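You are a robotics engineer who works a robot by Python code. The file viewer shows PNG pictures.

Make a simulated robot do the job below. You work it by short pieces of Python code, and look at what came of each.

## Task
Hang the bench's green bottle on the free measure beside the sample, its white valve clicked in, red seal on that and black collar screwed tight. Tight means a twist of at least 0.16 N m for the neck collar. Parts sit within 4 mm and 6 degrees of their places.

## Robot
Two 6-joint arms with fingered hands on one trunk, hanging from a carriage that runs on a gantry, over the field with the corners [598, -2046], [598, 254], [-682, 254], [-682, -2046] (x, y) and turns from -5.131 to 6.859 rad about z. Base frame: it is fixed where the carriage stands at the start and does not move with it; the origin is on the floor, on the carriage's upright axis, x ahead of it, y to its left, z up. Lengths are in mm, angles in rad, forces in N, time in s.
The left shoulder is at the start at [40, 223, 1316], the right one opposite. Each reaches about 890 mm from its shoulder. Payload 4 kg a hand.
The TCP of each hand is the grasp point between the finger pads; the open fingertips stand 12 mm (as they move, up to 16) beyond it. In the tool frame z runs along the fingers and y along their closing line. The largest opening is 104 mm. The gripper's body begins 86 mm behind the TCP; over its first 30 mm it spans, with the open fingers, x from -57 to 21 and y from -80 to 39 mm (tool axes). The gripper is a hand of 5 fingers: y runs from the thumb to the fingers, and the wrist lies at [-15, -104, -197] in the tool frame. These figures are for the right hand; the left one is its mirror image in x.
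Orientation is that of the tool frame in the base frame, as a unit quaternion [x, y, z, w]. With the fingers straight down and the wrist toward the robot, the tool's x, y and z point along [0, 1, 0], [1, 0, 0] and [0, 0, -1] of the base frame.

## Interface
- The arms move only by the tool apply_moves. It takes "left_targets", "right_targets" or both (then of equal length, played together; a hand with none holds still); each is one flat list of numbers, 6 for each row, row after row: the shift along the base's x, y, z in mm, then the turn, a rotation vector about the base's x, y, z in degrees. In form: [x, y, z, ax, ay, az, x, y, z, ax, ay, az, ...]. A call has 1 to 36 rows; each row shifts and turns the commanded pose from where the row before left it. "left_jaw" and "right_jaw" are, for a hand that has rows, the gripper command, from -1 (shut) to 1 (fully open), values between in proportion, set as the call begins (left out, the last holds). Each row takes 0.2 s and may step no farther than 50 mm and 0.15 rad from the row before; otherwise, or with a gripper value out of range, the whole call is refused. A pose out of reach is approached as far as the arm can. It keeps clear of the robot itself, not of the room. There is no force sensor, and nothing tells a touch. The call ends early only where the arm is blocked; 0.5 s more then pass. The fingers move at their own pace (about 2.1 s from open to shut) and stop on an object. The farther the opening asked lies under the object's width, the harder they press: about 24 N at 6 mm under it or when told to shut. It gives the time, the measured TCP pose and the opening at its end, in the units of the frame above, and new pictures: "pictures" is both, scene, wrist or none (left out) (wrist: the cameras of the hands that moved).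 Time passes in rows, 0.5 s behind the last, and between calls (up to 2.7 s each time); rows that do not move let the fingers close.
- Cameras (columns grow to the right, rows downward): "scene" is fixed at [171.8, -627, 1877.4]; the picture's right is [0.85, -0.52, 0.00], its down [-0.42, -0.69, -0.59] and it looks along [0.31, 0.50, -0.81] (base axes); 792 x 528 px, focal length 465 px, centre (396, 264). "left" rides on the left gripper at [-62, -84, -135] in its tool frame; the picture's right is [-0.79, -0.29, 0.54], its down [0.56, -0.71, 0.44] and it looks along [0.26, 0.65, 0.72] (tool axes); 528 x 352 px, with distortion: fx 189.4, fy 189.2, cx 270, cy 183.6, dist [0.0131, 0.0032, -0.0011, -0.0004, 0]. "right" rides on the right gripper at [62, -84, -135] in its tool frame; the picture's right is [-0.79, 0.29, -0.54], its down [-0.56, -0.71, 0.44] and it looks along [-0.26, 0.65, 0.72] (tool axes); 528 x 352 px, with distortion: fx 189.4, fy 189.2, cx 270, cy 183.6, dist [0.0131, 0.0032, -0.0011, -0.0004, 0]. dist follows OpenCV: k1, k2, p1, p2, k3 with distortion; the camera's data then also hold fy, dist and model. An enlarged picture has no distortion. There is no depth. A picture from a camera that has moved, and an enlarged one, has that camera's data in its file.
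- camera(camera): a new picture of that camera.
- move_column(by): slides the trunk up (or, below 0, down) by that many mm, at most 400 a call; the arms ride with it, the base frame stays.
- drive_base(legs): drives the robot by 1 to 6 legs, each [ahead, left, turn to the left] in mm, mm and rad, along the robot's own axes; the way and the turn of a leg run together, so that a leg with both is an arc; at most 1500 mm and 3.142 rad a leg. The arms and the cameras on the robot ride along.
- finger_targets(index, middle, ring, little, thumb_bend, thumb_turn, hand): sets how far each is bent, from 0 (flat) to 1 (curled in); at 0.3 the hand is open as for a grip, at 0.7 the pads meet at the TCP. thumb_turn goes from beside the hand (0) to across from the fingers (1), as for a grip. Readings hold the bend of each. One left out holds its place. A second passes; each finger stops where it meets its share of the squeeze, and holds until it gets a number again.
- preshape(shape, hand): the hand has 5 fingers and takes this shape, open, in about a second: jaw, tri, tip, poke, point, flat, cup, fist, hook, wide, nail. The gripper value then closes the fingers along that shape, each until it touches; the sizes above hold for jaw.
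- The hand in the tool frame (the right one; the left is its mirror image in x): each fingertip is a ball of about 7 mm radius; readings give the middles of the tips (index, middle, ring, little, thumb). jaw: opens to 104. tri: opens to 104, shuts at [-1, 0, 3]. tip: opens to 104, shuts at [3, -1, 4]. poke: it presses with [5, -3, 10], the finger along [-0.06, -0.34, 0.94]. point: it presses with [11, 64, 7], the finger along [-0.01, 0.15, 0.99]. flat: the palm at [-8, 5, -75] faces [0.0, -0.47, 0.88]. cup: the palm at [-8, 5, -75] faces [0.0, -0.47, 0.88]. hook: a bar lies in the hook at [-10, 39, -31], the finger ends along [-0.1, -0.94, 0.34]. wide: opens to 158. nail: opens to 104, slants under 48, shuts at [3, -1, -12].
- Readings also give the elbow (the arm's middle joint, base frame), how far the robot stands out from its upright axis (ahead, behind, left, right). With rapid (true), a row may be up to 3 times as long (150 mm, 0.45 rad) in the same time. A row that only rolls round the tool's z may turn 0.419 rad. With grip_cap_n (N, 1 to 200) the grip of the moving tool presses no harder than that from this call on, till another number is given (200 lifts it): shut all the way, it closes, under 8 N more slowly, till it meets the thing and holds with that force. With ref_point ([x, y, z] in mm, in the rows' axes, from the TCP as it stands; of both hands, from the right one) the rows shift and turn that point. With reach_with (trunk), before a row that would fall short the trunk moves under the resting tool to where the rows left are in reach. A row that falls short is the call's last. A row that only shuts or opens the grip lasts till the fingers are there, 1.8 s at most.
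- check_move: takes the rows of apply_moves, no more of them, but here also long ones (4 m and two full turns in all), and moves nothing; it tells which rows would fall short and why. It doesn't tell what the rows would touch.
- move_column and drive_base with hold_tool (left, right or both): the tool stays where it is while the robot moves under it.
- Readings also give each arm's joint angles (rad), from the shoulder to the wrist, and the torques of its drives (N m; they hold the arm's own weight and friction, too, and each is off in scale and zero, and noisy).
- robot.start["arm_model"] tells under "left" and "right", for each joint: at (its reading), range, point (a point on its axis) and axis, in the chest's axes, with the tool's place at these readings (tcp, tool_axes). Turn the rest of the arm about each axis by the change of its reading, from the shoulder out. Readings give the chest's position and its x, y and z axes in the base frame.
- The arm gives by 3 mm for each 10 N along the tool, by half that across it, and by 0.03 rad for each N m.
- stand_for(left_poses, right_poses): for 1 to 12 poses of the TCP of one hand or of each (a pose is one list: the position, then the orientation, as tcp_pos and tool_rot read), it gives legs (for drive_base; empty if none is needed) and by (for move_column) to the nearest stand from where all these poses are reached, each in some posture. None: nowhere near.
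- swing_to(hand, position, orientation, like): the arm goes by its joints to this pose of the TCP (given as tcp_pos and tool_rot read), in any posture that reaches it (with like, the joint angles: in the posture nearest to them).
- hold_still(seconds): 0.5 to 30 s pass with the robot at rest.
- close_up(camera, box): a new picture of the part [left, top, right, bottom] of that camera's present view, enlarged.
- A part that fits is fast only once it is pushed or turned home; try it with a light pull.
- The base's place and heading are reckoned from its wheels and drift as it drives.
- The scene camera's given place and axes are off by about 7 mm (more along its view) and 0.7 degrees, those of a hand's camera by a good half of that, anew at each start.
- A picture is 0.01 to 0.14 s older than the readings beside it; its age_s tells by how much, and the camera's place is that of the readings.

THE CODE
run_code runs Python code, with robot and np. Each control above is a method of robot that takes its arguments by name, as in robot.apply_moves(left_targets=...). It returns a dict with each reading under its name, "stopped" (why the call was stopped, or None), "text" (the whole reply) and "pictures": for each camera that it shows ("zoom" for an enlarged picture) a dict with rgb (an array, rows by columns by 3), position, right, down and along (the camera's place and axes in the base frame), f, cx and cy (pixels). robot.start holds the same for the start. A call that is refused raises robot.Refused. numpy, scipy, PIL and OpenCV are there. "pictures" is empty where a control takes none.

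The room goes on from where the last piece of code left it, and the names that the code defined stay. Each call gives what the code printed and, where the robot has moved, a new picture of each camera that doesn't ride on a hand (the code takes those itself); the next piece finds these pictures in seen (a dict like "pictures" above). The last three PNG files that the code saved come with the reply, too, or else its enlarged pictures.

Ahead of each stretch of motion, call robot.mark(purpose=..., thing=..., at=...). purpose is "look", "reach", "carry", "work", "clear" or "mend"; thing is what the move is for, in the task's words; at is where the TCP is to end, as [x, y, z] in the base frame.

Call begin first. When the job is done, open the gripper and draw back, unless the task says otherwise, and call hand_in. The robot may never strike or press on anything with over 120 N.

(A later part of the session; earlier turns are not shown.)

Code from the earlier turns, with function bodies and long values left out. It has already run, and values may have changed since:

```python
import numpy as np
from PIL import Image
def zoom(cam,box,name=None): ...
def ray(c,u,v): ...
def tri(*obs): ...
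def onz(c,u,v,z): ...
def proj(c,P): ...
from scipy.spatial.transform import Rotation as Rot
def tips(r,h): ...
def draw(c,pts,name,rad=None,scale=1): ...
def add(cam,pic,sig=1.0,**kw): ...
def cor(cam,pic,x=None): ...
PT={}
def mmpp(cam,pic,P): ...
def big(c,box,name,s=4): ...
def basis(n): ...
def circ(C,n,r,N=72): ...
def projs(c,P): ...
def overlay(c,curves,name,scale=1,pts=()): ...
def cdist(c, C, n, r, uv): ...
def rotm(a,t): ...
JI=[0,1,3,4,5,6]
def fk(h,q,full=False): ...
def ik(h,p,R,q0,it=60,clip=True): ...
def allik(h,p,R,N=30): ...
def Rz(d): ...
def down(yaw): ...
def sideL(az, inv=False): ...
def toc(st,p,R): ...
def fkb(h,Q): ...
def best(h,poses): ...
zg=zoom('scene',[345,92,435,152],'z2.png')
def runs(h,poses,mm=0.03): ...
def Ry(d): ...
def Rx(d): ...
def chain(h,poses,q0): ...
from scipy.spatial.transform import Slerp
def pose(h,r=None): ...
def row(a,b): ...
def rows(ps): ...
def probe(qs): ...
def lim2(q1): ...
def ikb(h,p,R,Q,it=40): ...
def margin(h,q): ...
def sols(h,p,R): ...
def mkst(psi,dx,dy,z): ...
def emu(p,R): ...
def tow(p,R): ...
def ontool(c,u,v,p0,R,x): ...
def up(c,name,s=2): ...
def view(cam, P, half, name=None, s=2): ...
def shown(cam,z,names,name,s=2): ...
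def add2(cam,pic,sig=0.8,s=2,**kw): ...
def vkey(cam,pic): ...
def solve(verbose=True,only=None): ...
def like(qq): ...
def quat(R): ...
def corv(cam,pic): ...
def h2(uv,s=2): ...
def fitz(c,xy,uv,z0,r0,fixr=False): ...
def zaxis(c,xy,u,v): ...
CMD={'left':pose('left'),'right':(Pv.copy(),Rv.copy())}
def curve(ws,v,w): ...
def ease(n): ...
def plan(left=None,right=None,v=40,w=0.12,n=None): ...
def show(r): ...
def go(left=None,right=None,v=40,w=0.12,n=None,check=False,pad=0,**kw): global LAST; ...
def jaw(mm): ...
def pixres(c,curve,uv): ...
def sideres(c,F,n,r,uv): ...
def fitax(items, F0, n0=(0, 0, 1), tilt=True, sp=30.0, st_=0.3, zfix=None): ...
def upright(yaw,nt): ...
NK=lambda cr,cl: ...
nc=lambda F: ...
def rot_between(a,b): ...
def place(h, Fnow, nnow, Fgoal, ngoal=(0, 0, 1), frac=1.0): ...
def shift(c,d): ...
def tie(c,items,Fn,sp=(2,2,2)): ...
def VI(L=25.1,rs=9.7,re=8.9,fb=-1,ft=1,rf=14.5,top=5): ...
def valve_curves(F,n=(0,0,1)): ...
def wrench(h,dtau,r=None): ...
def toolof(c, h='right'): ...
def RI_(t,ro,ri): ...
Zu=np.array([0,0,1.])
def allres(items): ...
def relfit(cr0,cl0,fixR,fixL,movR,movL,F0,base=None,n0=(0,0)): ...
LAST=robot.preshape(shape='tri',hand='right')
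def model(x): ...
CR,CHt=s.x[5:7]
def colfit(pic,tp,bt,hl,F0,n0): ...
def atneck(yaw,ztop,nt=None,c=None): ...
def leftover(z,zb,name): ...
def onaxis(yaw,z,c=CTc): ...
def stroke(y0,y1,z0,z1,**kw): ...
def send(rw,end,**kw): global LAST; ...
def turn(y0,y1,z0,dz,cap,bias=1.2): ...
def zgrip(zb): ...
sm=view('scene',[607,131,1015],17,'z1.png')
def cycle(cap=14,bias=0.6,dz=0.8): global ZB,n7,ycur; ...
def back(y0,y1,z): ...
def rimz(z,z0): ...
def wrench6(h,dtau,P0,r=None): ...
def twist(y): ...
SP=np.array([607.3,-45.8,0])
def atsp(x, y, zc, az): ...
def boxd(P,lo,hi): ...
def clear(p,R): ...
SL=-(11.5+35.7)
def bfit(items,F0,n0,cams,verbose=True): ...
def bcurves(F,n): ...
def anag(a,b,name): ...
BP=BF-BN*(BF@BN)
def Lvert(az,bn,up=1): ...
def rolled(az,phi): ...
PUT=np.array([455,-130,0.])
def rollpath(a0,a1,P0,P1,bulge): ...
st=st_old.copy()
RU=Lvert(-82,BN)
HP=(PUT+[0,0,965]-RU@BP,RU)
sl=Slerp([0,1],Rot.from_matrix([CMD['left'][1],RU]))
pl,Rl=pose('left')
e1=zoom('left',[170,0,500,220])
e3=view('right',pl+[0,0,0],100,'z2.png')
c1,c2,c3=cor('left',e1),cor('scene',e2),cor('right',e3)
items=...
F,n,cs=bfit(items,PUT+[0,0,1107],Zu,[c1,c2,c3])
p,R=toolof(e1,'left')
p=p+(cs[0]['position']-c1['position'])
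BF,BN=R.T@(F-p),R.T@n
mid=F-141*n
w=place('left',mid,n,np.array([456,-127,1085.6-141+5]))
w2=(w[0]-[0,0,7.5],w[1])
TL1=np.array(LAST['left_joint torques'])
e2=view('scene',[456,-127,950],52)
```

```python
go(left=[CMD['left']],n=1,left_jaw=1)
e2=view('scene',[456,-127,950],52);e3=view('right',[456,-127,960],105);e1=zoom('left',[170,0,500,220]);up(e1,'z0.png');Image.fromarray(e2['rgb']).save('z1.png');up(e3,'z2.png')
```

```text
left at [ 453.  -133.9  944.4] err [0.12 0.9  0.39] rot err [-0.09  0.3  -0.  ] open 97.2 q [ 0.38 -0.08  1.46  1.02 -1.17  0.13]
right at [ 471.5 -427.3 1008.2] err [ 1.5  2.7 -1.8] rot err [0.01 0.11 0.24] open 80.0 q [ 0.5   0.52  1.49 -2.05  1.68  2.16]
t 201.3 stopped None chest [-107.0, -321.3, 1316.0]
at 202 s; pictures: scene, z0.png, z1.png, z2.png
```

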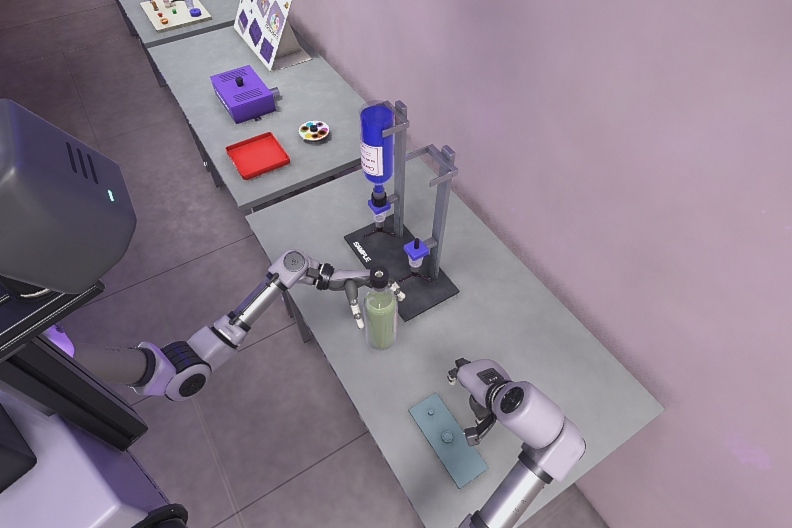

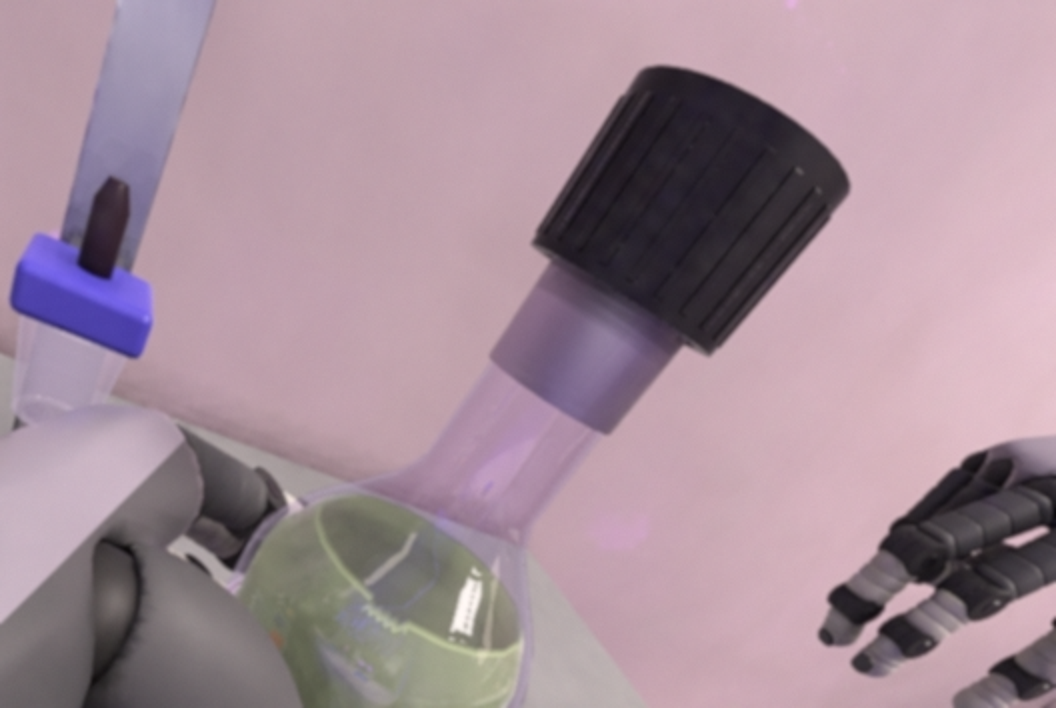

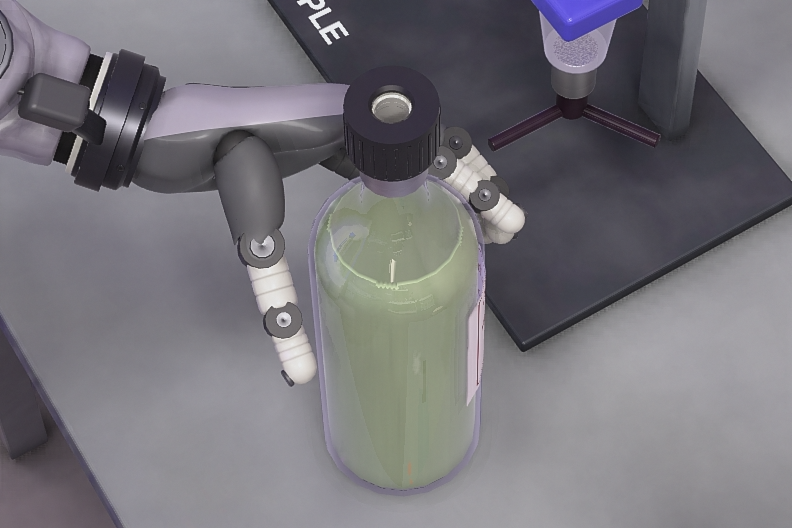

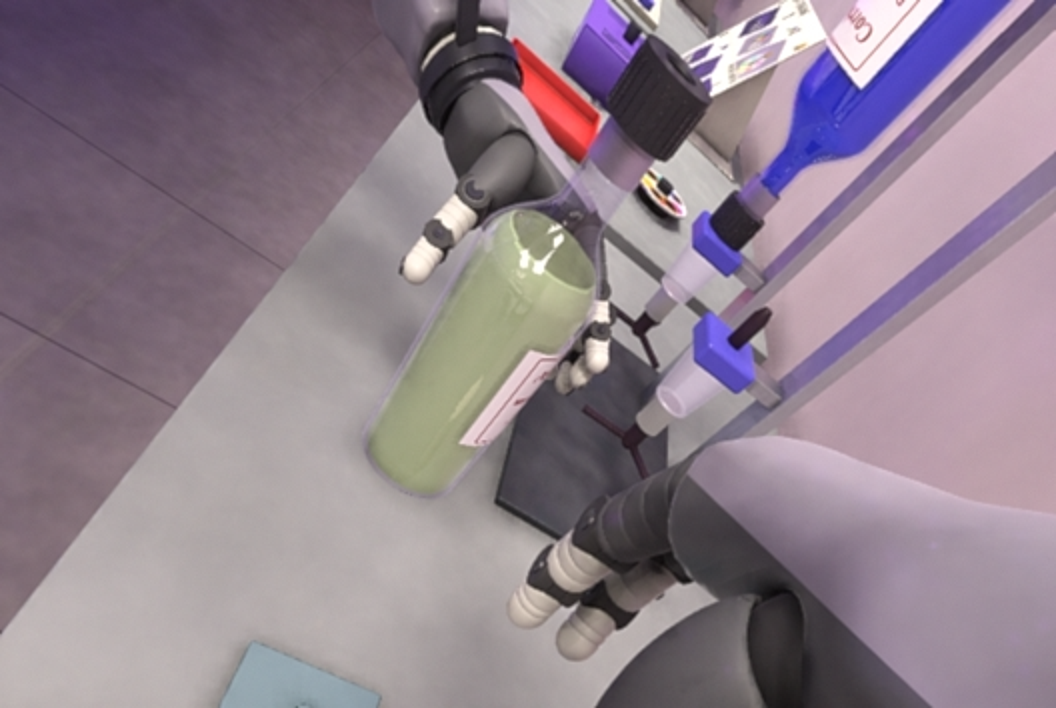

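```python
c1,c2,c3=cor('left',e1),cor('scene',e2),cor('right',e3)
items=[(0,0,CR,h2([(658,66),(745,95),(820,143),(850,186)])),(0,-CHt,CR-.1,h2([(532,242),(709,354)])),(0,None,CR+.3,h2([(590,143),(783,268)])),(0,SL,14.5,h2([(490,355),(607,434)])),(0,None,14.5,h2([(518,312),(646,381)])),
 (1,0,CR,[(392,66),(343,106),(440,106),(357,78),(426,78)]),(1,None,None,[(312,310),(324,420),(481,420),(484,270)]),
 (2,-CHt,CR,h2([(607,102),(665,160)])),(2,0,CR,h2([(650,34),(712,97)])),(2,None,None,h2([(440,298),(380,405),(470,468),(570,338)]))]
F,n,cs=bfit(items,np.array([456,-127,1085.6]),Zu,[c1,c2,c3])
p,R=toolof(e1,'left');p=p+(cs[0]['position']-c1['position']);bt_=R.T@(F-141*n-p);print('axis mid in tool',bt_,'world by left hand',CMD['left'][0]+CMD['left'][1]@bt_,'by fit',F-141*n)
```

```text
F [ 452.72 -130.37 1086.13] tilt [0.09 0.22] R 39.3 cams [-3.75  0.25  0.55  0.66  0.35  0.27  0.46 -0.7  -1.09] rms 1.16
axis mid in tool [-1.22  2.99 -1.94] world by left hand [ 455.58 -133.23  946.11] by fit [ 452.49 -130.92  945.13]
at 202 s; pictures: none, as the robot has not moved
```

```python
Rg2=sideL(-80);G2=np.array([453.2,-131.5,909.5])+4.5*Rg2[:,2]
robot.mark(purpose='mend',thing='green bottle',at=G2.tolist())
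go(left=[(G2,Rg2)],v=12,w=0.12)
go(left=[(G2,Rg2)],n=1,left_jaw=-1);print(LAST['left_fingertips'],LAST['left_bend'])
pl,Rl=pose('left');TL0=np.array(LAST['left_joint torques'])
BOXL=[198,30,528,250]
g0=zoom('left',BOXL);up(g0,'z0.png');e2=view('scene',[456,-127,940],52,'z1.png')
```

```text
left at [ 454.7 -134.9  909.5] err [0.72 1.03 0.  ] rot err [-0.1  -0.12  0.1 ] open 97.2 q [ 0.44  0.01  1.03  1.64 -1.05 -0.12]
right at [ 471.6 -427.2 1008.3] err [ 1.6  2.8 -1.7] rot err [0.01 0.11 0.24] open 80.0 q [ 0.5   0.52  1.49 -2.05  1.68  2.16]
t 203.3 stopped None chest [-107.0, -321.3, 1316.0]
left at [ 455.  -133.5  909.6] err [1.02 2.43 0.1 ] rot err [ 0.01 -0.11 -0.02] open 78.8 q [ 0.44  0.01  1.03  1.64 -1.05 -0.12]
right at [ 471.8 -427.1 1008.4] err [ 1.8  2.9 -1.6] rot err [0.01 0.11 0.24] open 80.0 q [ 0.5   0.52  1.49 -2.05  1.68  2.16]
t 204.9 stopped None chest [-106.8, -321.2, 1316.0]
[[-10.2, 44.8, 3.6], [9.8, 41.4, 3.4], [30.4, 43.6, -0.4], [51.8, 41.0, -12.2], [0.0, -50.7, 3.0]] [0.41, 0.43, 0.42, 0.44, 0.37, 0.99]
at 205 s; pictures: scene, z0.png, z1.png
```

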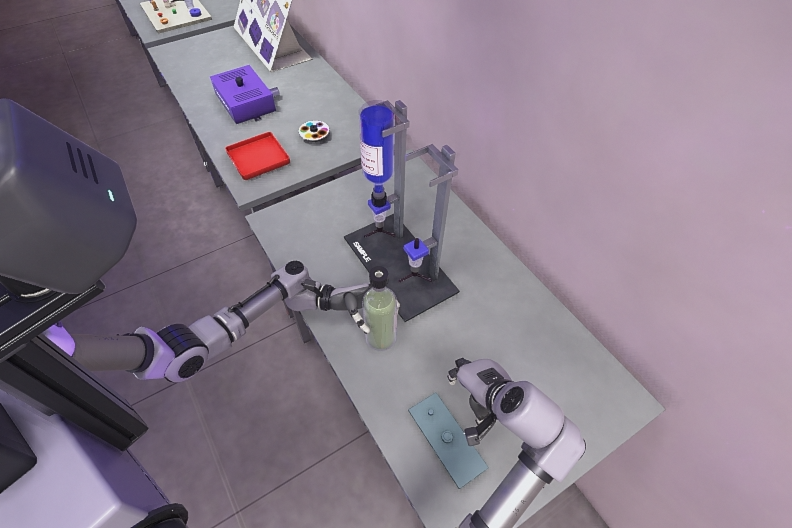

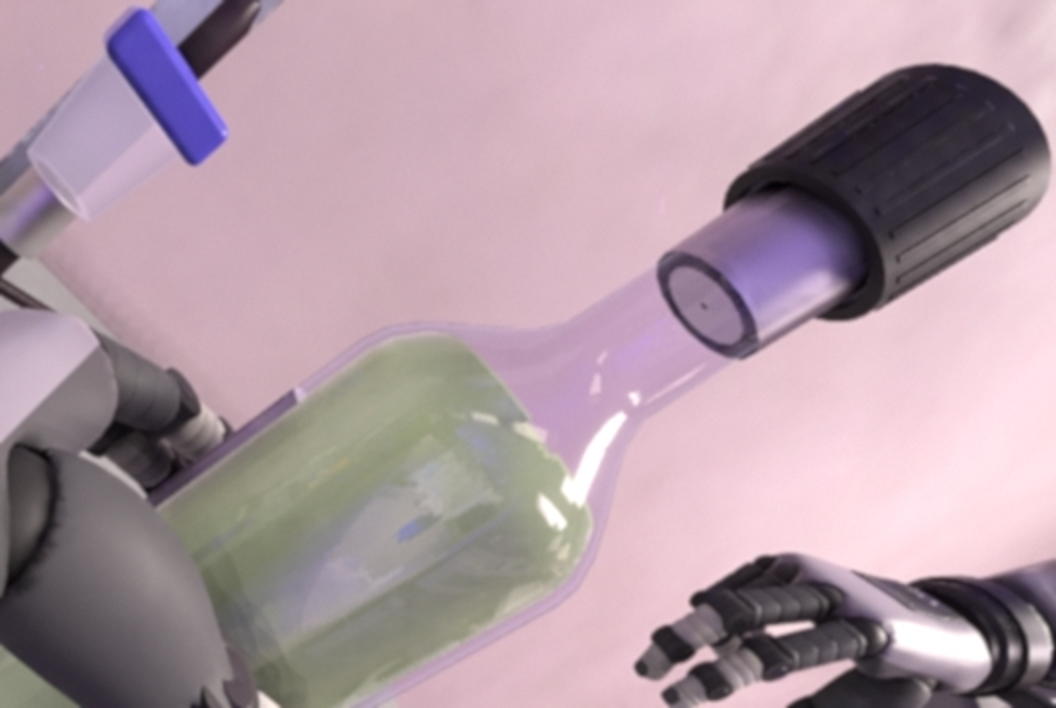

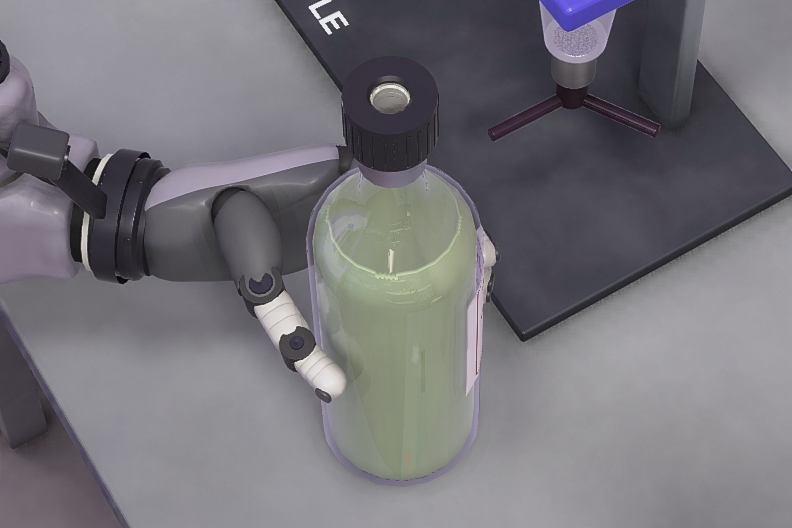

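```python
LAST=robot.hold_still(seconds=1.0);print(LAST['text'])
e2=view('scene',G2,20,'z1.png');e3=view('right',G2,45,'z2.png');e1=zoom('left',[190,130,370,310]);up(e1,'z0.png')
```

```text
clock: 205.9
left_tcp_pos: [454.8, -134.0, 909.4]
left_tool_rot: [0.455, 0.542, -0.451, 0.543]
left_opening: 74.2
left_shape: jaw
left_bend: [0.44, 0.44, 0.43, 0.43, 0.39, 0.99]
left_fingertips: [[-8.6, 39.8, 4.1], [10.7, 41.0, 3.8], [29.9, 42.6, 0.2], [51.8, 41.0, -12.2], [0.1, -46.5, 2.2]]
left_joint angles: [0.436, 0.009, 0.0, 1.037, 1.637, -1.049, -0.12]
left_joint torques: [15.7, -0.88, -0.25, 6.96, 1.0, -0.07, 0.13]
left_elbow: [32.5, -42.8, 1017.5]
right_tcp_pos: [471.8, -427.3, 1008.4]
right_tool_rot: [0.085, 0.996, 0.0, -0.001]
right_opening: 80.0
right_shape: tri
right_bend: [0.4, 0.39, 0.95, 0.96, 0.39, 0.99]
right_fingertips: [[10.3, 45.6, 4.6], [-10.0, 47.4, 3.7], [-26.5, -7.2, -56.4], [-41.9, -8.8, -61.6], [0.2, -47.8, 3.4]]
right_joint angles: [0.504, 0.524, 0.0, 1.491, -2.054, 1.684, 2.157]
right_joint torques: [14.24, 7.28, -0.09, 5.21, 1.24, -0.35, 0.07]
right_elbow: [211.0, -635.8, 1068.6]
trunk travel left (down, up): [-489.0, 311.0]
robot x, y, heading: [-110.3, -316.6, 0.292]
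stands out: [666.0, 94.0, 280.0, 475.0]
chest position: [-106.8, -321.3, 1316.0]
chest axes: [[0.9567, 0.2911, 0.0001], [-0.2911, 0.9567, -0.0001], [-0.0002, 0.0001, 1.0]]
at 206 s; pictures: scene, z1.png, z2.png, z0.png
```

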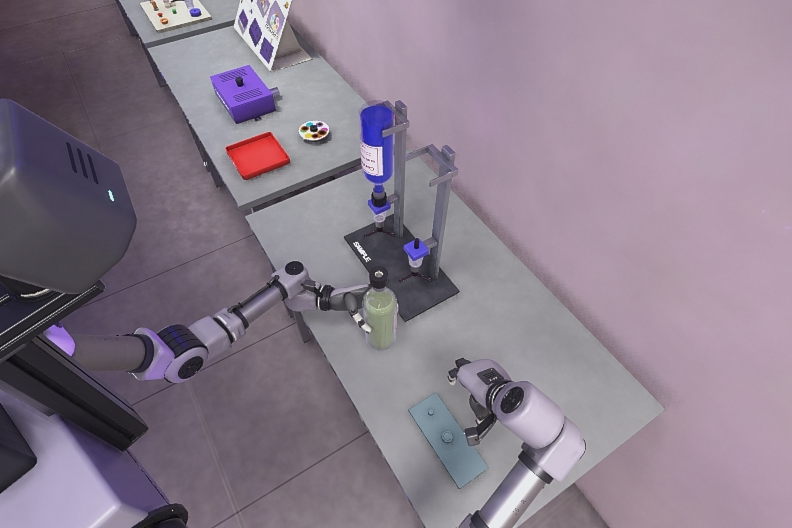

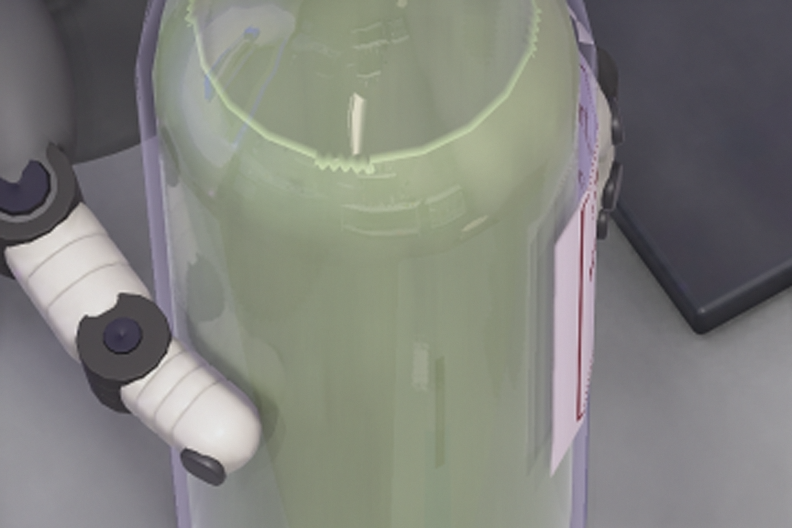

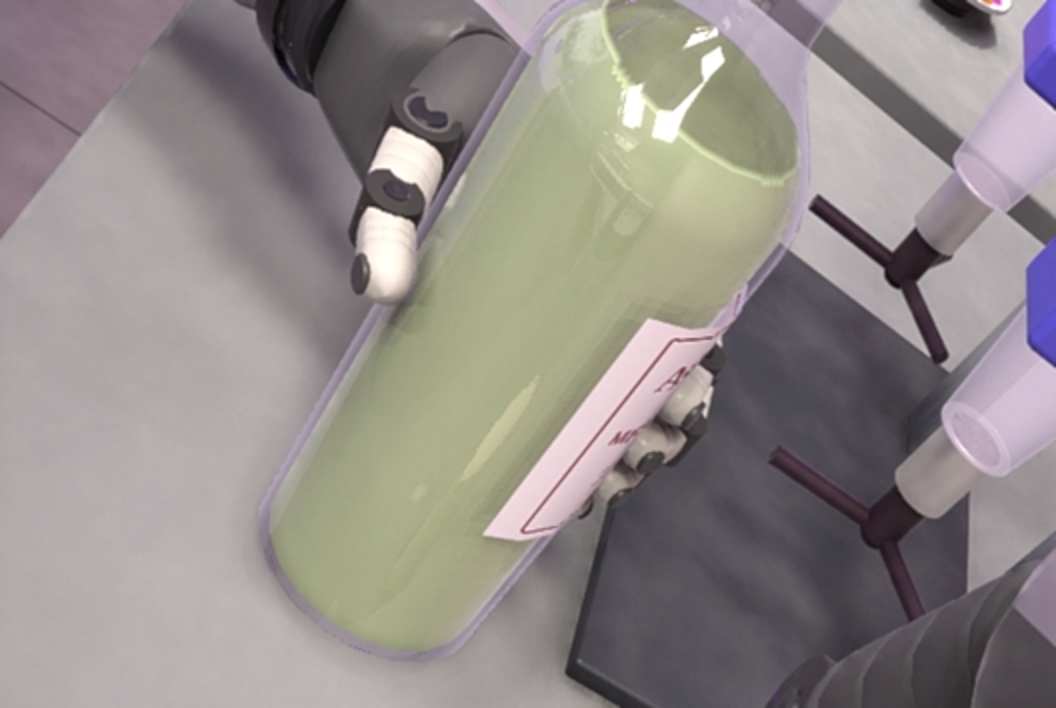

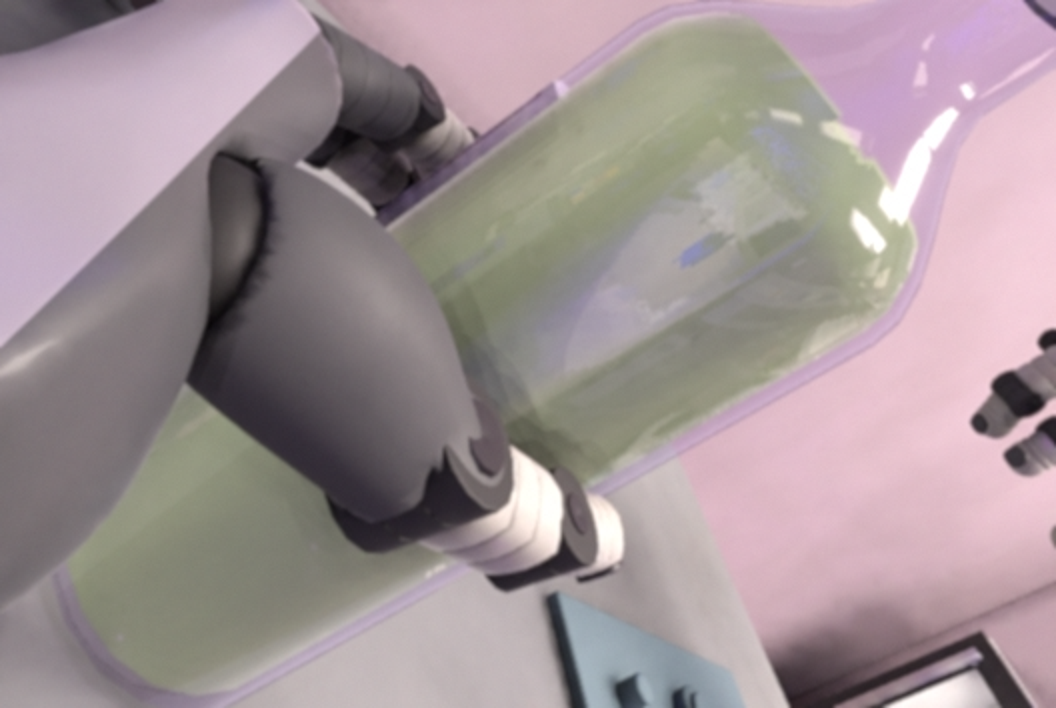

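```python
def rollpose(f):
    az=-76+(-38+76)*f;R=rolled(az,180*f);ax=np.cross(R[:,2],Zu);ax/=np.linalg.norm(ax)
    R=Rot.from_rotvec(ax*np.radians(5)*np.sin(np.pi*f)).as_matrix()@R
    return (np.array([448,-128,985.])*(1-f)+np.array([445,-82,1200.])*f+np.sin(np.pi*f)*np.array([-28,0,18]),R)
rp_=[rollpose(f) for f in np.linspace(0,1,10)]
qq=np.array(LAST['left_joint angles'])[JI]
for p,R in rp_:
    qq,ok=ik('left',*toc(st,p,R),qq,clip=False);print(np.round(p),round(margin('left',qq),2),ok,min(clear(p,R)[0].values()),end=' | ')
print();print(robot.check_move(left_targets=rows([CMD['left']]+rp_))['text'].split('\n')[0])
g0=zoom('left',BOXL)
robot.mark(purpose='carry',thing='green bottle',at=atsp(SP[0],SP[1],982,-38)[0].tolist())
go(left=[(G2+[0,0,12],Rg2)]+rp_[:4],v=22,w=0.12);print(LAST['left_fingertips'],LAST['left_joint torques'])
g1=zoom('left',BOXL);anag(g0,g1,'z1.png')
```

```text
[ 448. -128.  985.] 0.19 True 32 | [ 438. -123. 1015.] 0.23 True 52 | [ 429. -118. 1044.] 0.27 True 55 | [ 423. -113. 1072.] 0.3 True 40 | [ 419. -108. 1098.] 0.32 True 61 | [ 419. -102. 1122.] 0.37 True 91 | [ 422.  -97. 1144.] 0.43 True 73 | [ 428.  -92. 1164.] 0.47 True 83 | [ 436.  -87. 1182.] 0.48 True 102 | [ 445.  -82. 1200.] 0.42 True 111 | 
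every row is in reach
left at [ 422.4 -109.9 1070.2] err [-0.35  2.77 -2.06] rot err [-0.03  0.26 -0.04] open 70.8 q [ 0.33  0.09  1.35  2.3  -1.07 -1.13]
right at [ 470.7 -428.2 1008.3] err [ 0.7  1.8 -1.7] rot err [0.01 0.11 0.24] open 80.0 q [ 0.5   0.52  1.49 -2.05  1.68  2.16]
t 209.6 stopped None chest [-106.6, -321.8, 1315.5]
[[-9.5, 38.2, 3.6], [10.5, 38.9, 3.5], [28.8, 40.6, 1.5], [52.1, 39.9, -12.7], [-0.1, -48.0, 2.9]] [21.97, -2.41, -0.79, 12.4, 3.8, -0.43, 0.32]
at 210 s; pictures: scene, z1.png
```

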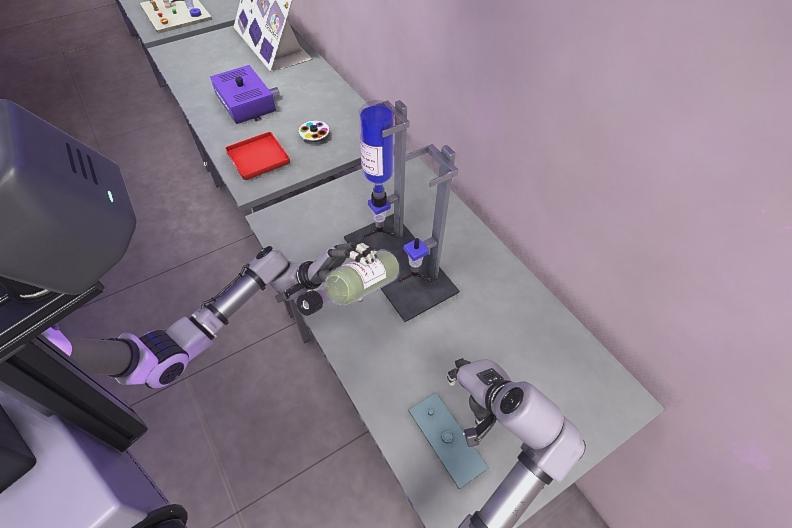

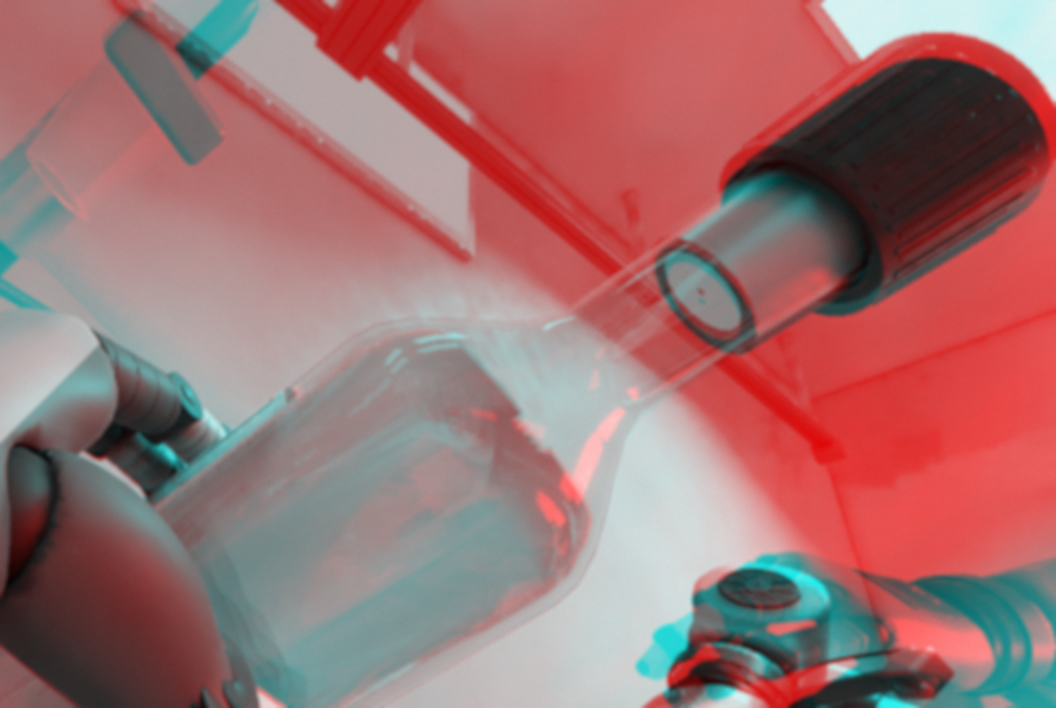

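```python
go(left=rp_[4:],v=22,w=0.12);print(LAST['left_fingertips'],LAST['left_joint torques'])
g2=zoom('left',BOXL);anag(g1,g2,'z0.png');pl,Rl=pose('left')
e2=view('scene',pl+[0,0,-35],62,'z1.png');r=robot.camera(camera='right')['pictures']['right'];up(r,'z2.png')
```

```text
left at [ 446.   -80.  1198.8] err [ 1.   2.  -1.2] rot err [0.21 0.1  0.05] open 72.3 q [ 0.7   0.19  1.61  1.78 -1.59 -2.41]
right at [ 470.6 -428.3 1008.3] err [ 0.6  1.7 -1.7] rot err [0.01 0.11 0.24] open 80.0 q [ 0.5   0.52  1.49 -2.05  1.68  2.16]
t 214.0 stopped None chest [-106.7, -321.8, 1315.5]
[[-9.3, 40.4, 4.0], [10.1, 39.5, 3.9], [28.1, 41.1, -0.3], [50.7, 39.1, -11.8], [-0.5, -45.4, 3.3]] [24.9, -0.17, -0.16, 9.7, 2.88, 2.77, -0.28]
at 214 s; pictures: scene, z0.png, z1.png, z2.png
```

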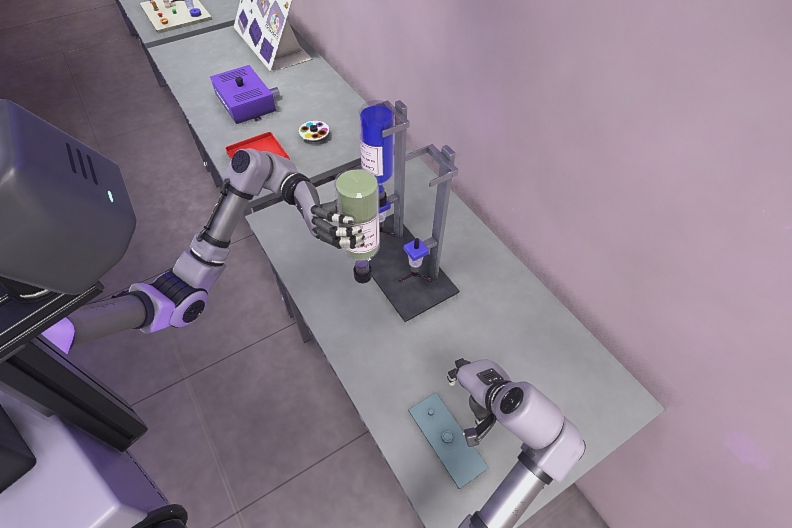

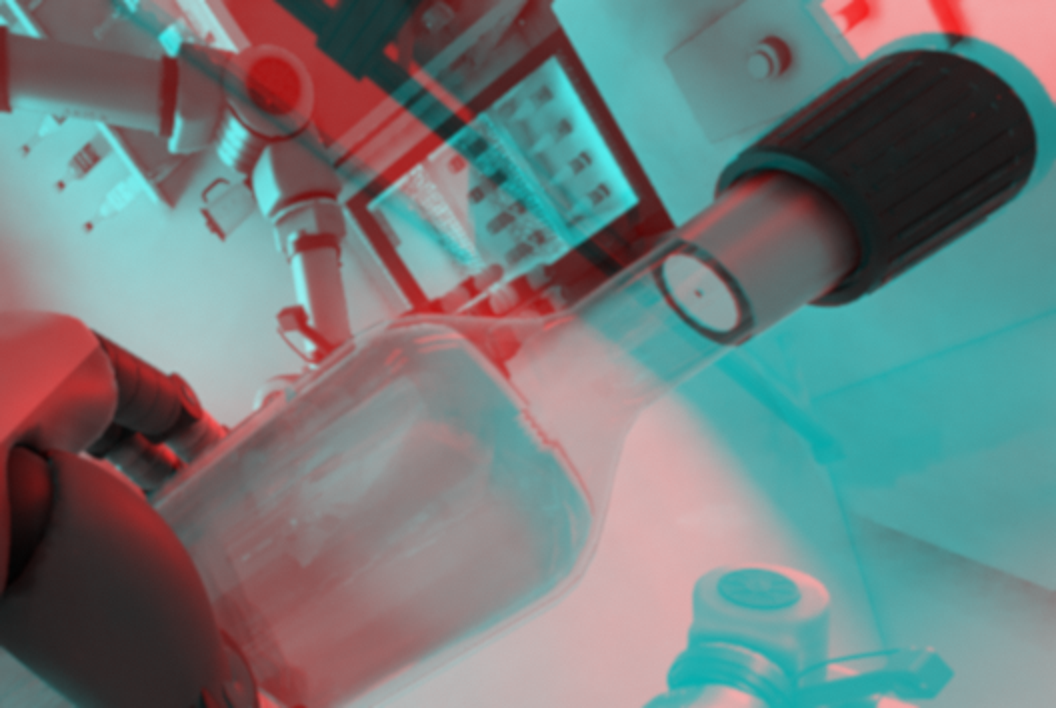

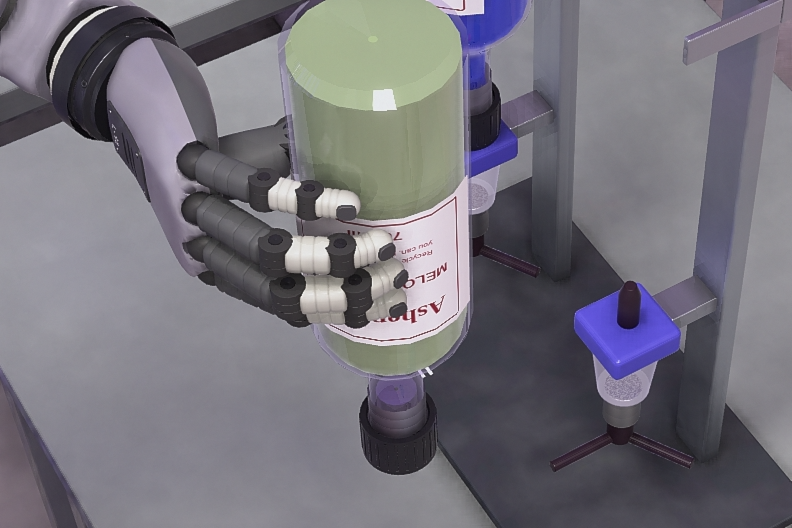

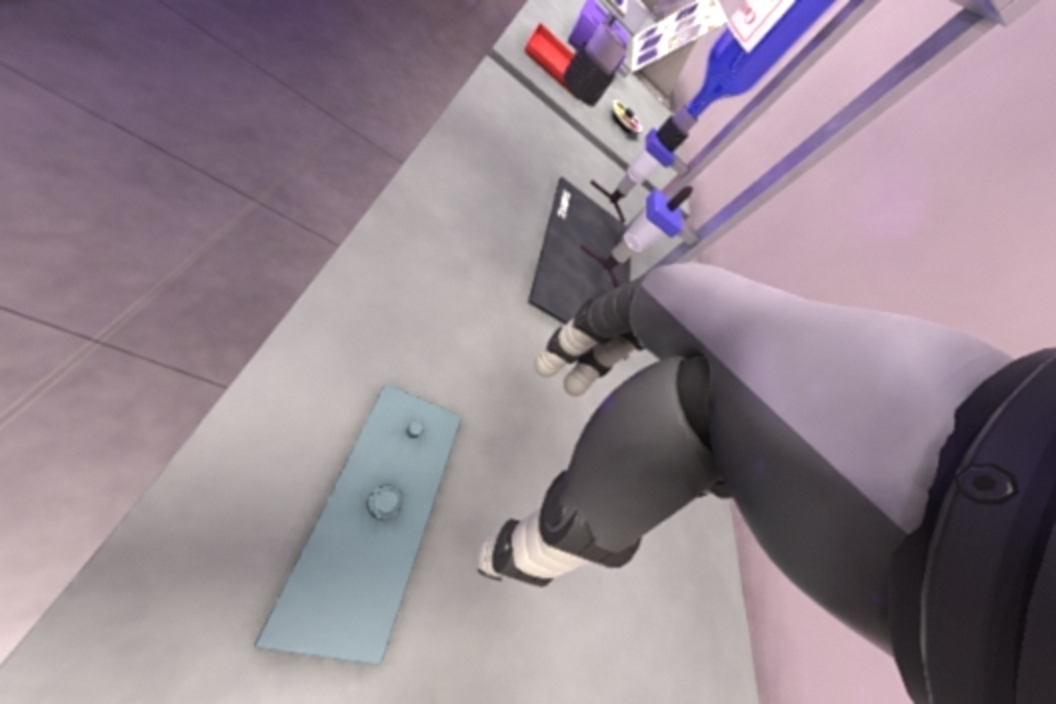

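```python
robot.mark(purpose='carry',thing='green bottle',at=atsp(SP[0],SP[1],982,-38)[0].tolist())
prev=LAST;LAST=robot.drive_base(legs=[[100.,0.,0.]]);print(LAST['text'])
st0=st.copy();st=np.array([*LAST['chest position'],np.degrees(np.arctan2(LAST['chest axes'][0][1],LAST['chest axes'][0][0]))]);print(st)
dv=np.array(LAST['chest position'])-np.array(prev['chest position']);dv[2]=0;Rd=Rz(st[3]-st0[3])
for h in CMD: CMD[h]=(st[:3]*[1,1,0]+Rd@(CMD[h][0]-np.array(prev['chest position'])*[1,1,0]),Rd@CMD[h][1])
show(LAST);pl,Rl=pose('left')
e1=zoom('left',[330,0,528,180]);up(e1,'z0.png');e2=view('scene',pl+[30,0,-45],62,'z1.png');e3=view('right',pl+[30,0,-100],95,'z2.png')
```

```text
clock: 215.7
left_tcp_pos: [539.6, -51.2, 1199.6]
left_tool_rot: [0.67, -0.231, 0.667, 0.23]
left_opening: 70.8
left_shape: jaw
left_bend: [0.45, 0.44, 0.44, 0.44, 0.41, 0.99]
left_fingertips: [[-9.3, 40.4, 4.0], [10.1, 39.5, 3.9], [30.2, 41.1, 0.4], [51.8, 40.3, -12.2], [0.0, -45.9, 3.1]]
left_joint angles: [0.698, 0.192, 0.0, 1.607, 1.784, -1.588, -2.407]
left_joint torques: [25.51, -0.01, -0.54, 9.84, 2.66, 2.68, -0.21]
left_elbow: [171.5, 66.8, 1076.3]
right_tcp_pos: [565.3, -400.2, 1008.5]
right_tool_rot: [0.085, 0.996, 0.0, -0.001]
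right_opening: 80.0
right_shape: tri
right_bend: [0.4, 0.39, 0.95, 0.96, 0.39, 0.99]
right_fingertips: [[10.3, 45.6, 4.6], [-10.0, 47.4, 3.7], [-26.5, -7.2, -56.4], [-41.9, -8.8, -61.6], [0.2, -47.8, 3.4]]
right_joint angles: [0.504, 0.524, 0.0, 1.491, -2.054, 1.684, 2.157]
right_joint torques: [14.31, 7.29, -0.1, 5.13, 1.27, -0.35, 0.07]
right_elbow: [303.3, -609.0, 1069.5]
trunk travel left (down, up): [-489.0, 311.0]
robot x, y, heading: [-13.4, -294.3, 0.293]
stands out: [650.0, 94.0, 343.0, 475.0]
chest position: [-12.9, -292.3, 1315.3]
chest axes: [[0.9567, 0.2912, -0.0007], [-0.2912, 0.9567, -0.0001], [0.0006, 0.0003, 1.0]]
[ -12.9  -292.3  1315.3    16.93]
left at [ 539.6  -51.2 1199.6] err [ 0.88  1.13 -0.4 ] rot err [ 0.16  0.2  -0.07] open 70.8 q [ 0.7   0.19  1.61  1.78 -1.59 -2.41]
right at [ 565.3 -400.2 1008.5] err [ 1.47  0.12 -1.5 ] rot err [0.01 0.11 0.23] open 80.0 q [ 0.5   0.52  1.49 -2.05  1.68  2.16]
t 215.7 stopped None chest [-12.9, -292.3, 1315.3]
at 216 s; pictures: scene, z0.png, z1.png, z2.png
```

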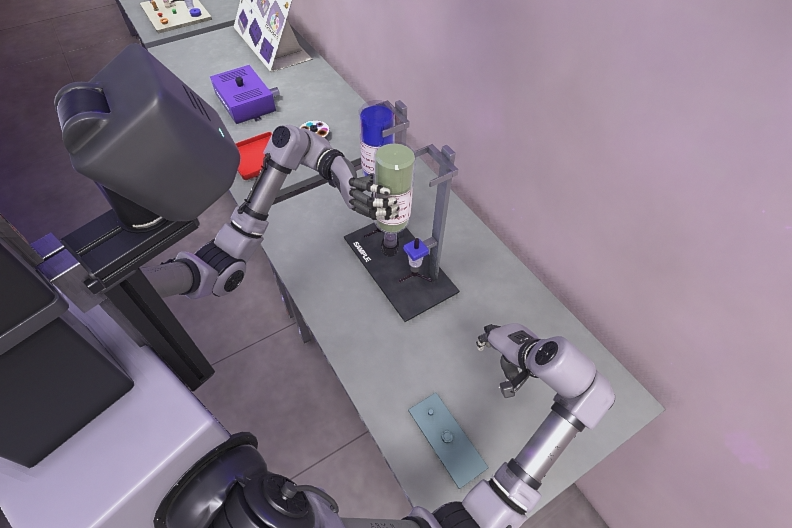

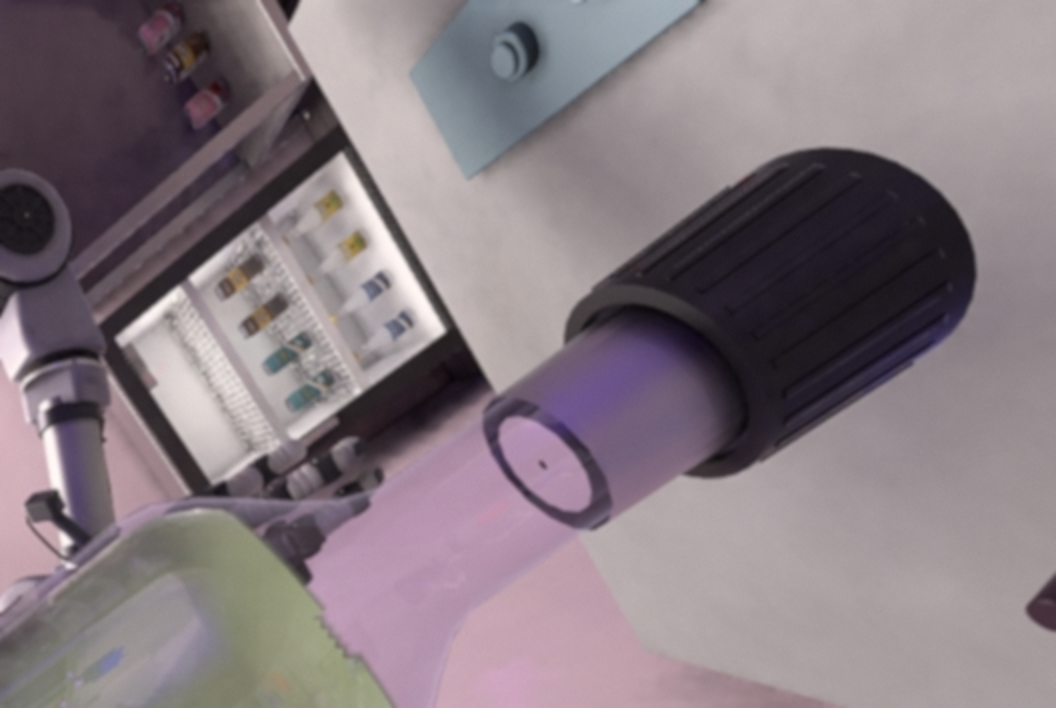

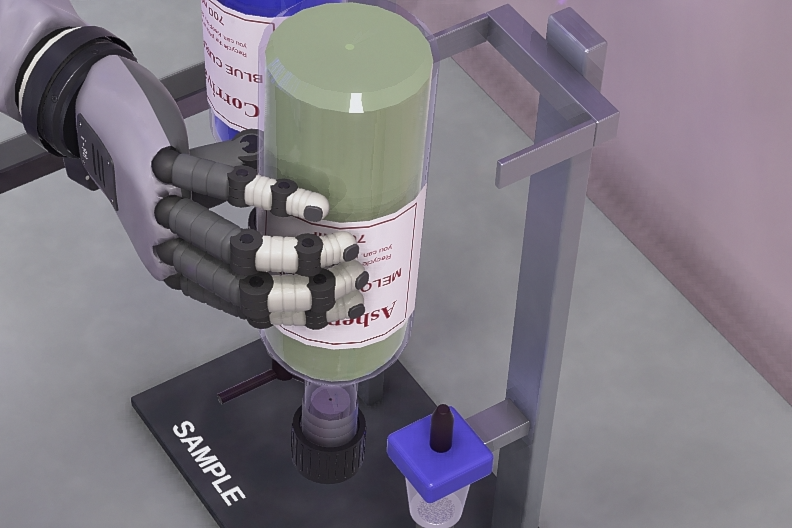

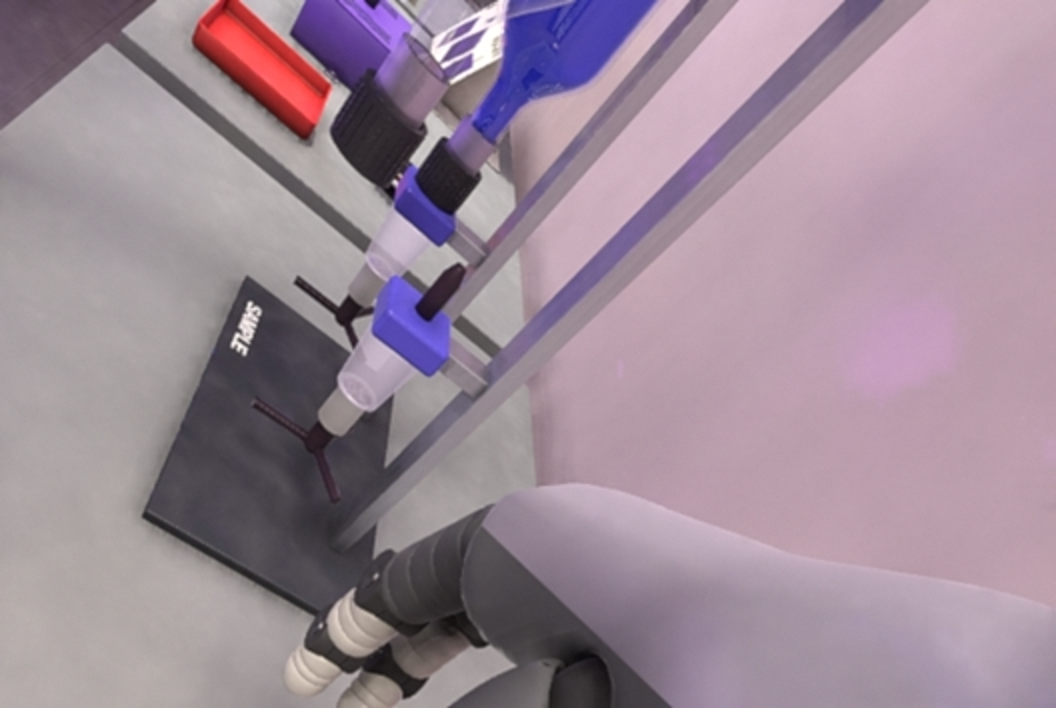

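```python
f1=view('scene',[585,-48,1255],30,'z0.png');f2=view('scene',[570,-48,1020],22,'z1.png');f3=view('right',[572,-48,1030],36,'z2.png')
for z,cam,ns in ((f1,'scene',['fR','fRb','fRk','fLk','pR']),(f2,'scene',['spike']),(f3,'right',['spike'])):
    print({k:((proj(cor(cam,z),PT[k])+.5)*(2 if cam=='right' else 1)).round(1).tolist() for k in ns})
print({k:PT[k].round(1).tolist() for k in ('fL','fR','fRb','fRk','fLk','pR','spike')})
```

```text
{'fR': [552.7, 400.1], 'fRb': [548.6, 451.2], 'fRk': [750.4, 314.5], 'fLk': [567.1, 69.4], 'pR': [729.9, 167.1]}
{'spike': [550.8, 204.9]}
{'spike': [606.4, 532.8]}
{'fL': [595.8, -4.4, 1244.8], 'fR': [595.9, -92.9, 1244.8], 'fRb': [595.5, -93.5, 1230.0], 'fRk': [649.8, -93.4, 1244.7], 'fLk': [663.1, -1.6, 1244.8], 'pR': [665.4, -61.9, 1257.6], 'spike': [607.3, -45.5, 1013.0]}
at 216 s; pictures: z0.png, z1.png, z2.png
```

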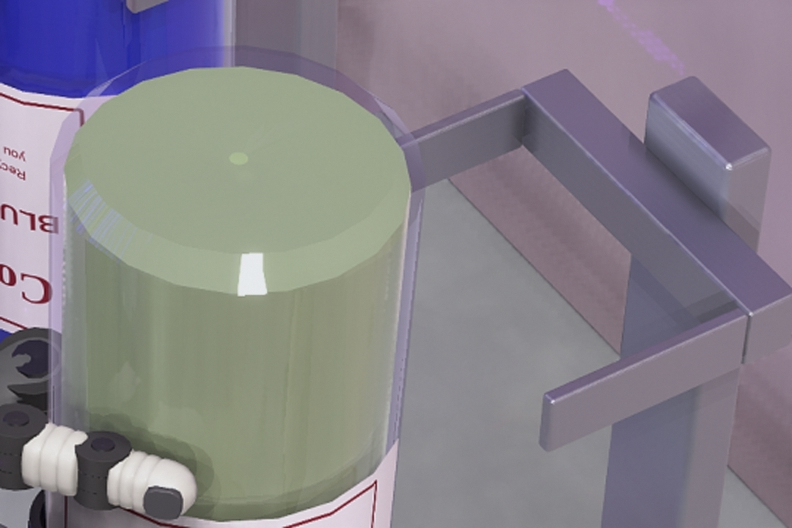

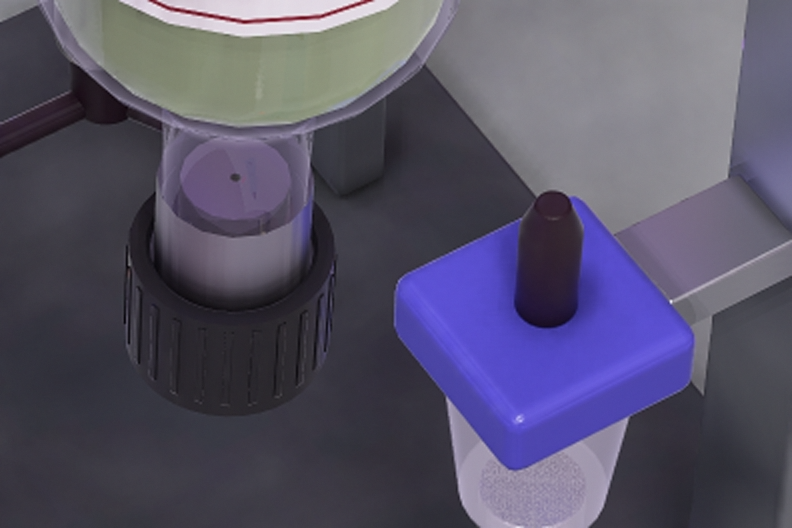

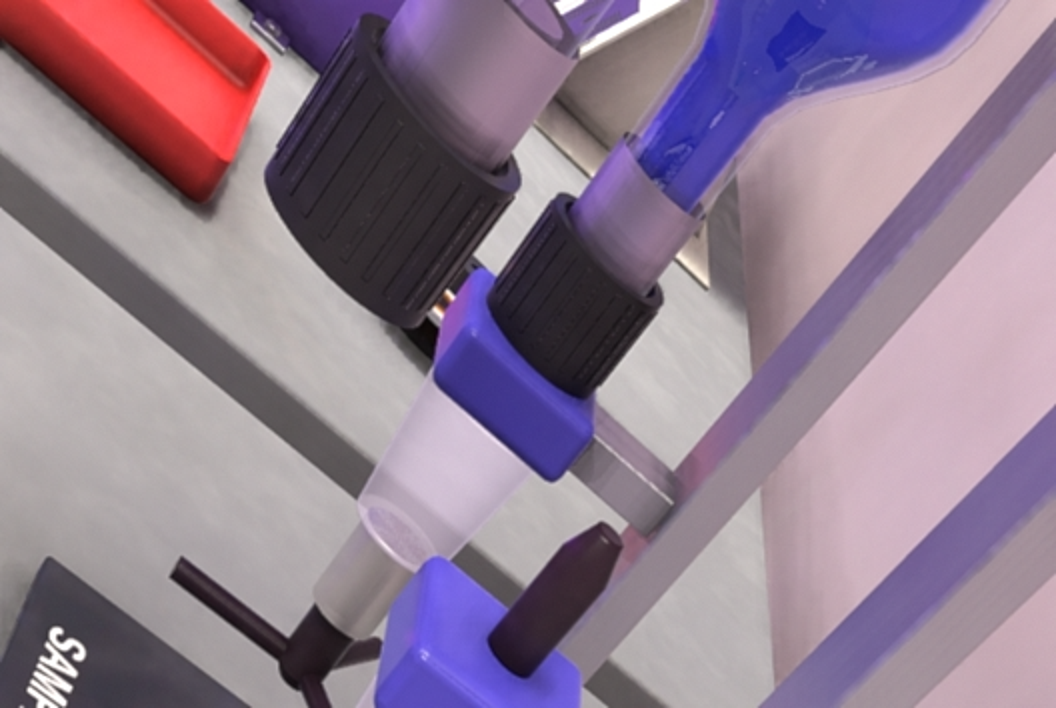

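```python
cz=cor('scene',zg);czd=cor('scene',sm)
print('sample dot',[onz(cz,278,161,z) for z in (1255,1260,1265)],'sample collar',onz(czd,402,275,982.3+27.3))
e4=zoom('left',[130,60,490,330]);up(e4,'z0.png')
```

```text
sample dot [array([ 615.38,  146.52, 1255.  ]), array([ 611.85,  140.34, 1260.  ]), array([ 608.33,  134.16, 1265.  ])] sample collar [ 607.83  133.92 1009.6 ]
at 216 s; pictures: z0.png
```

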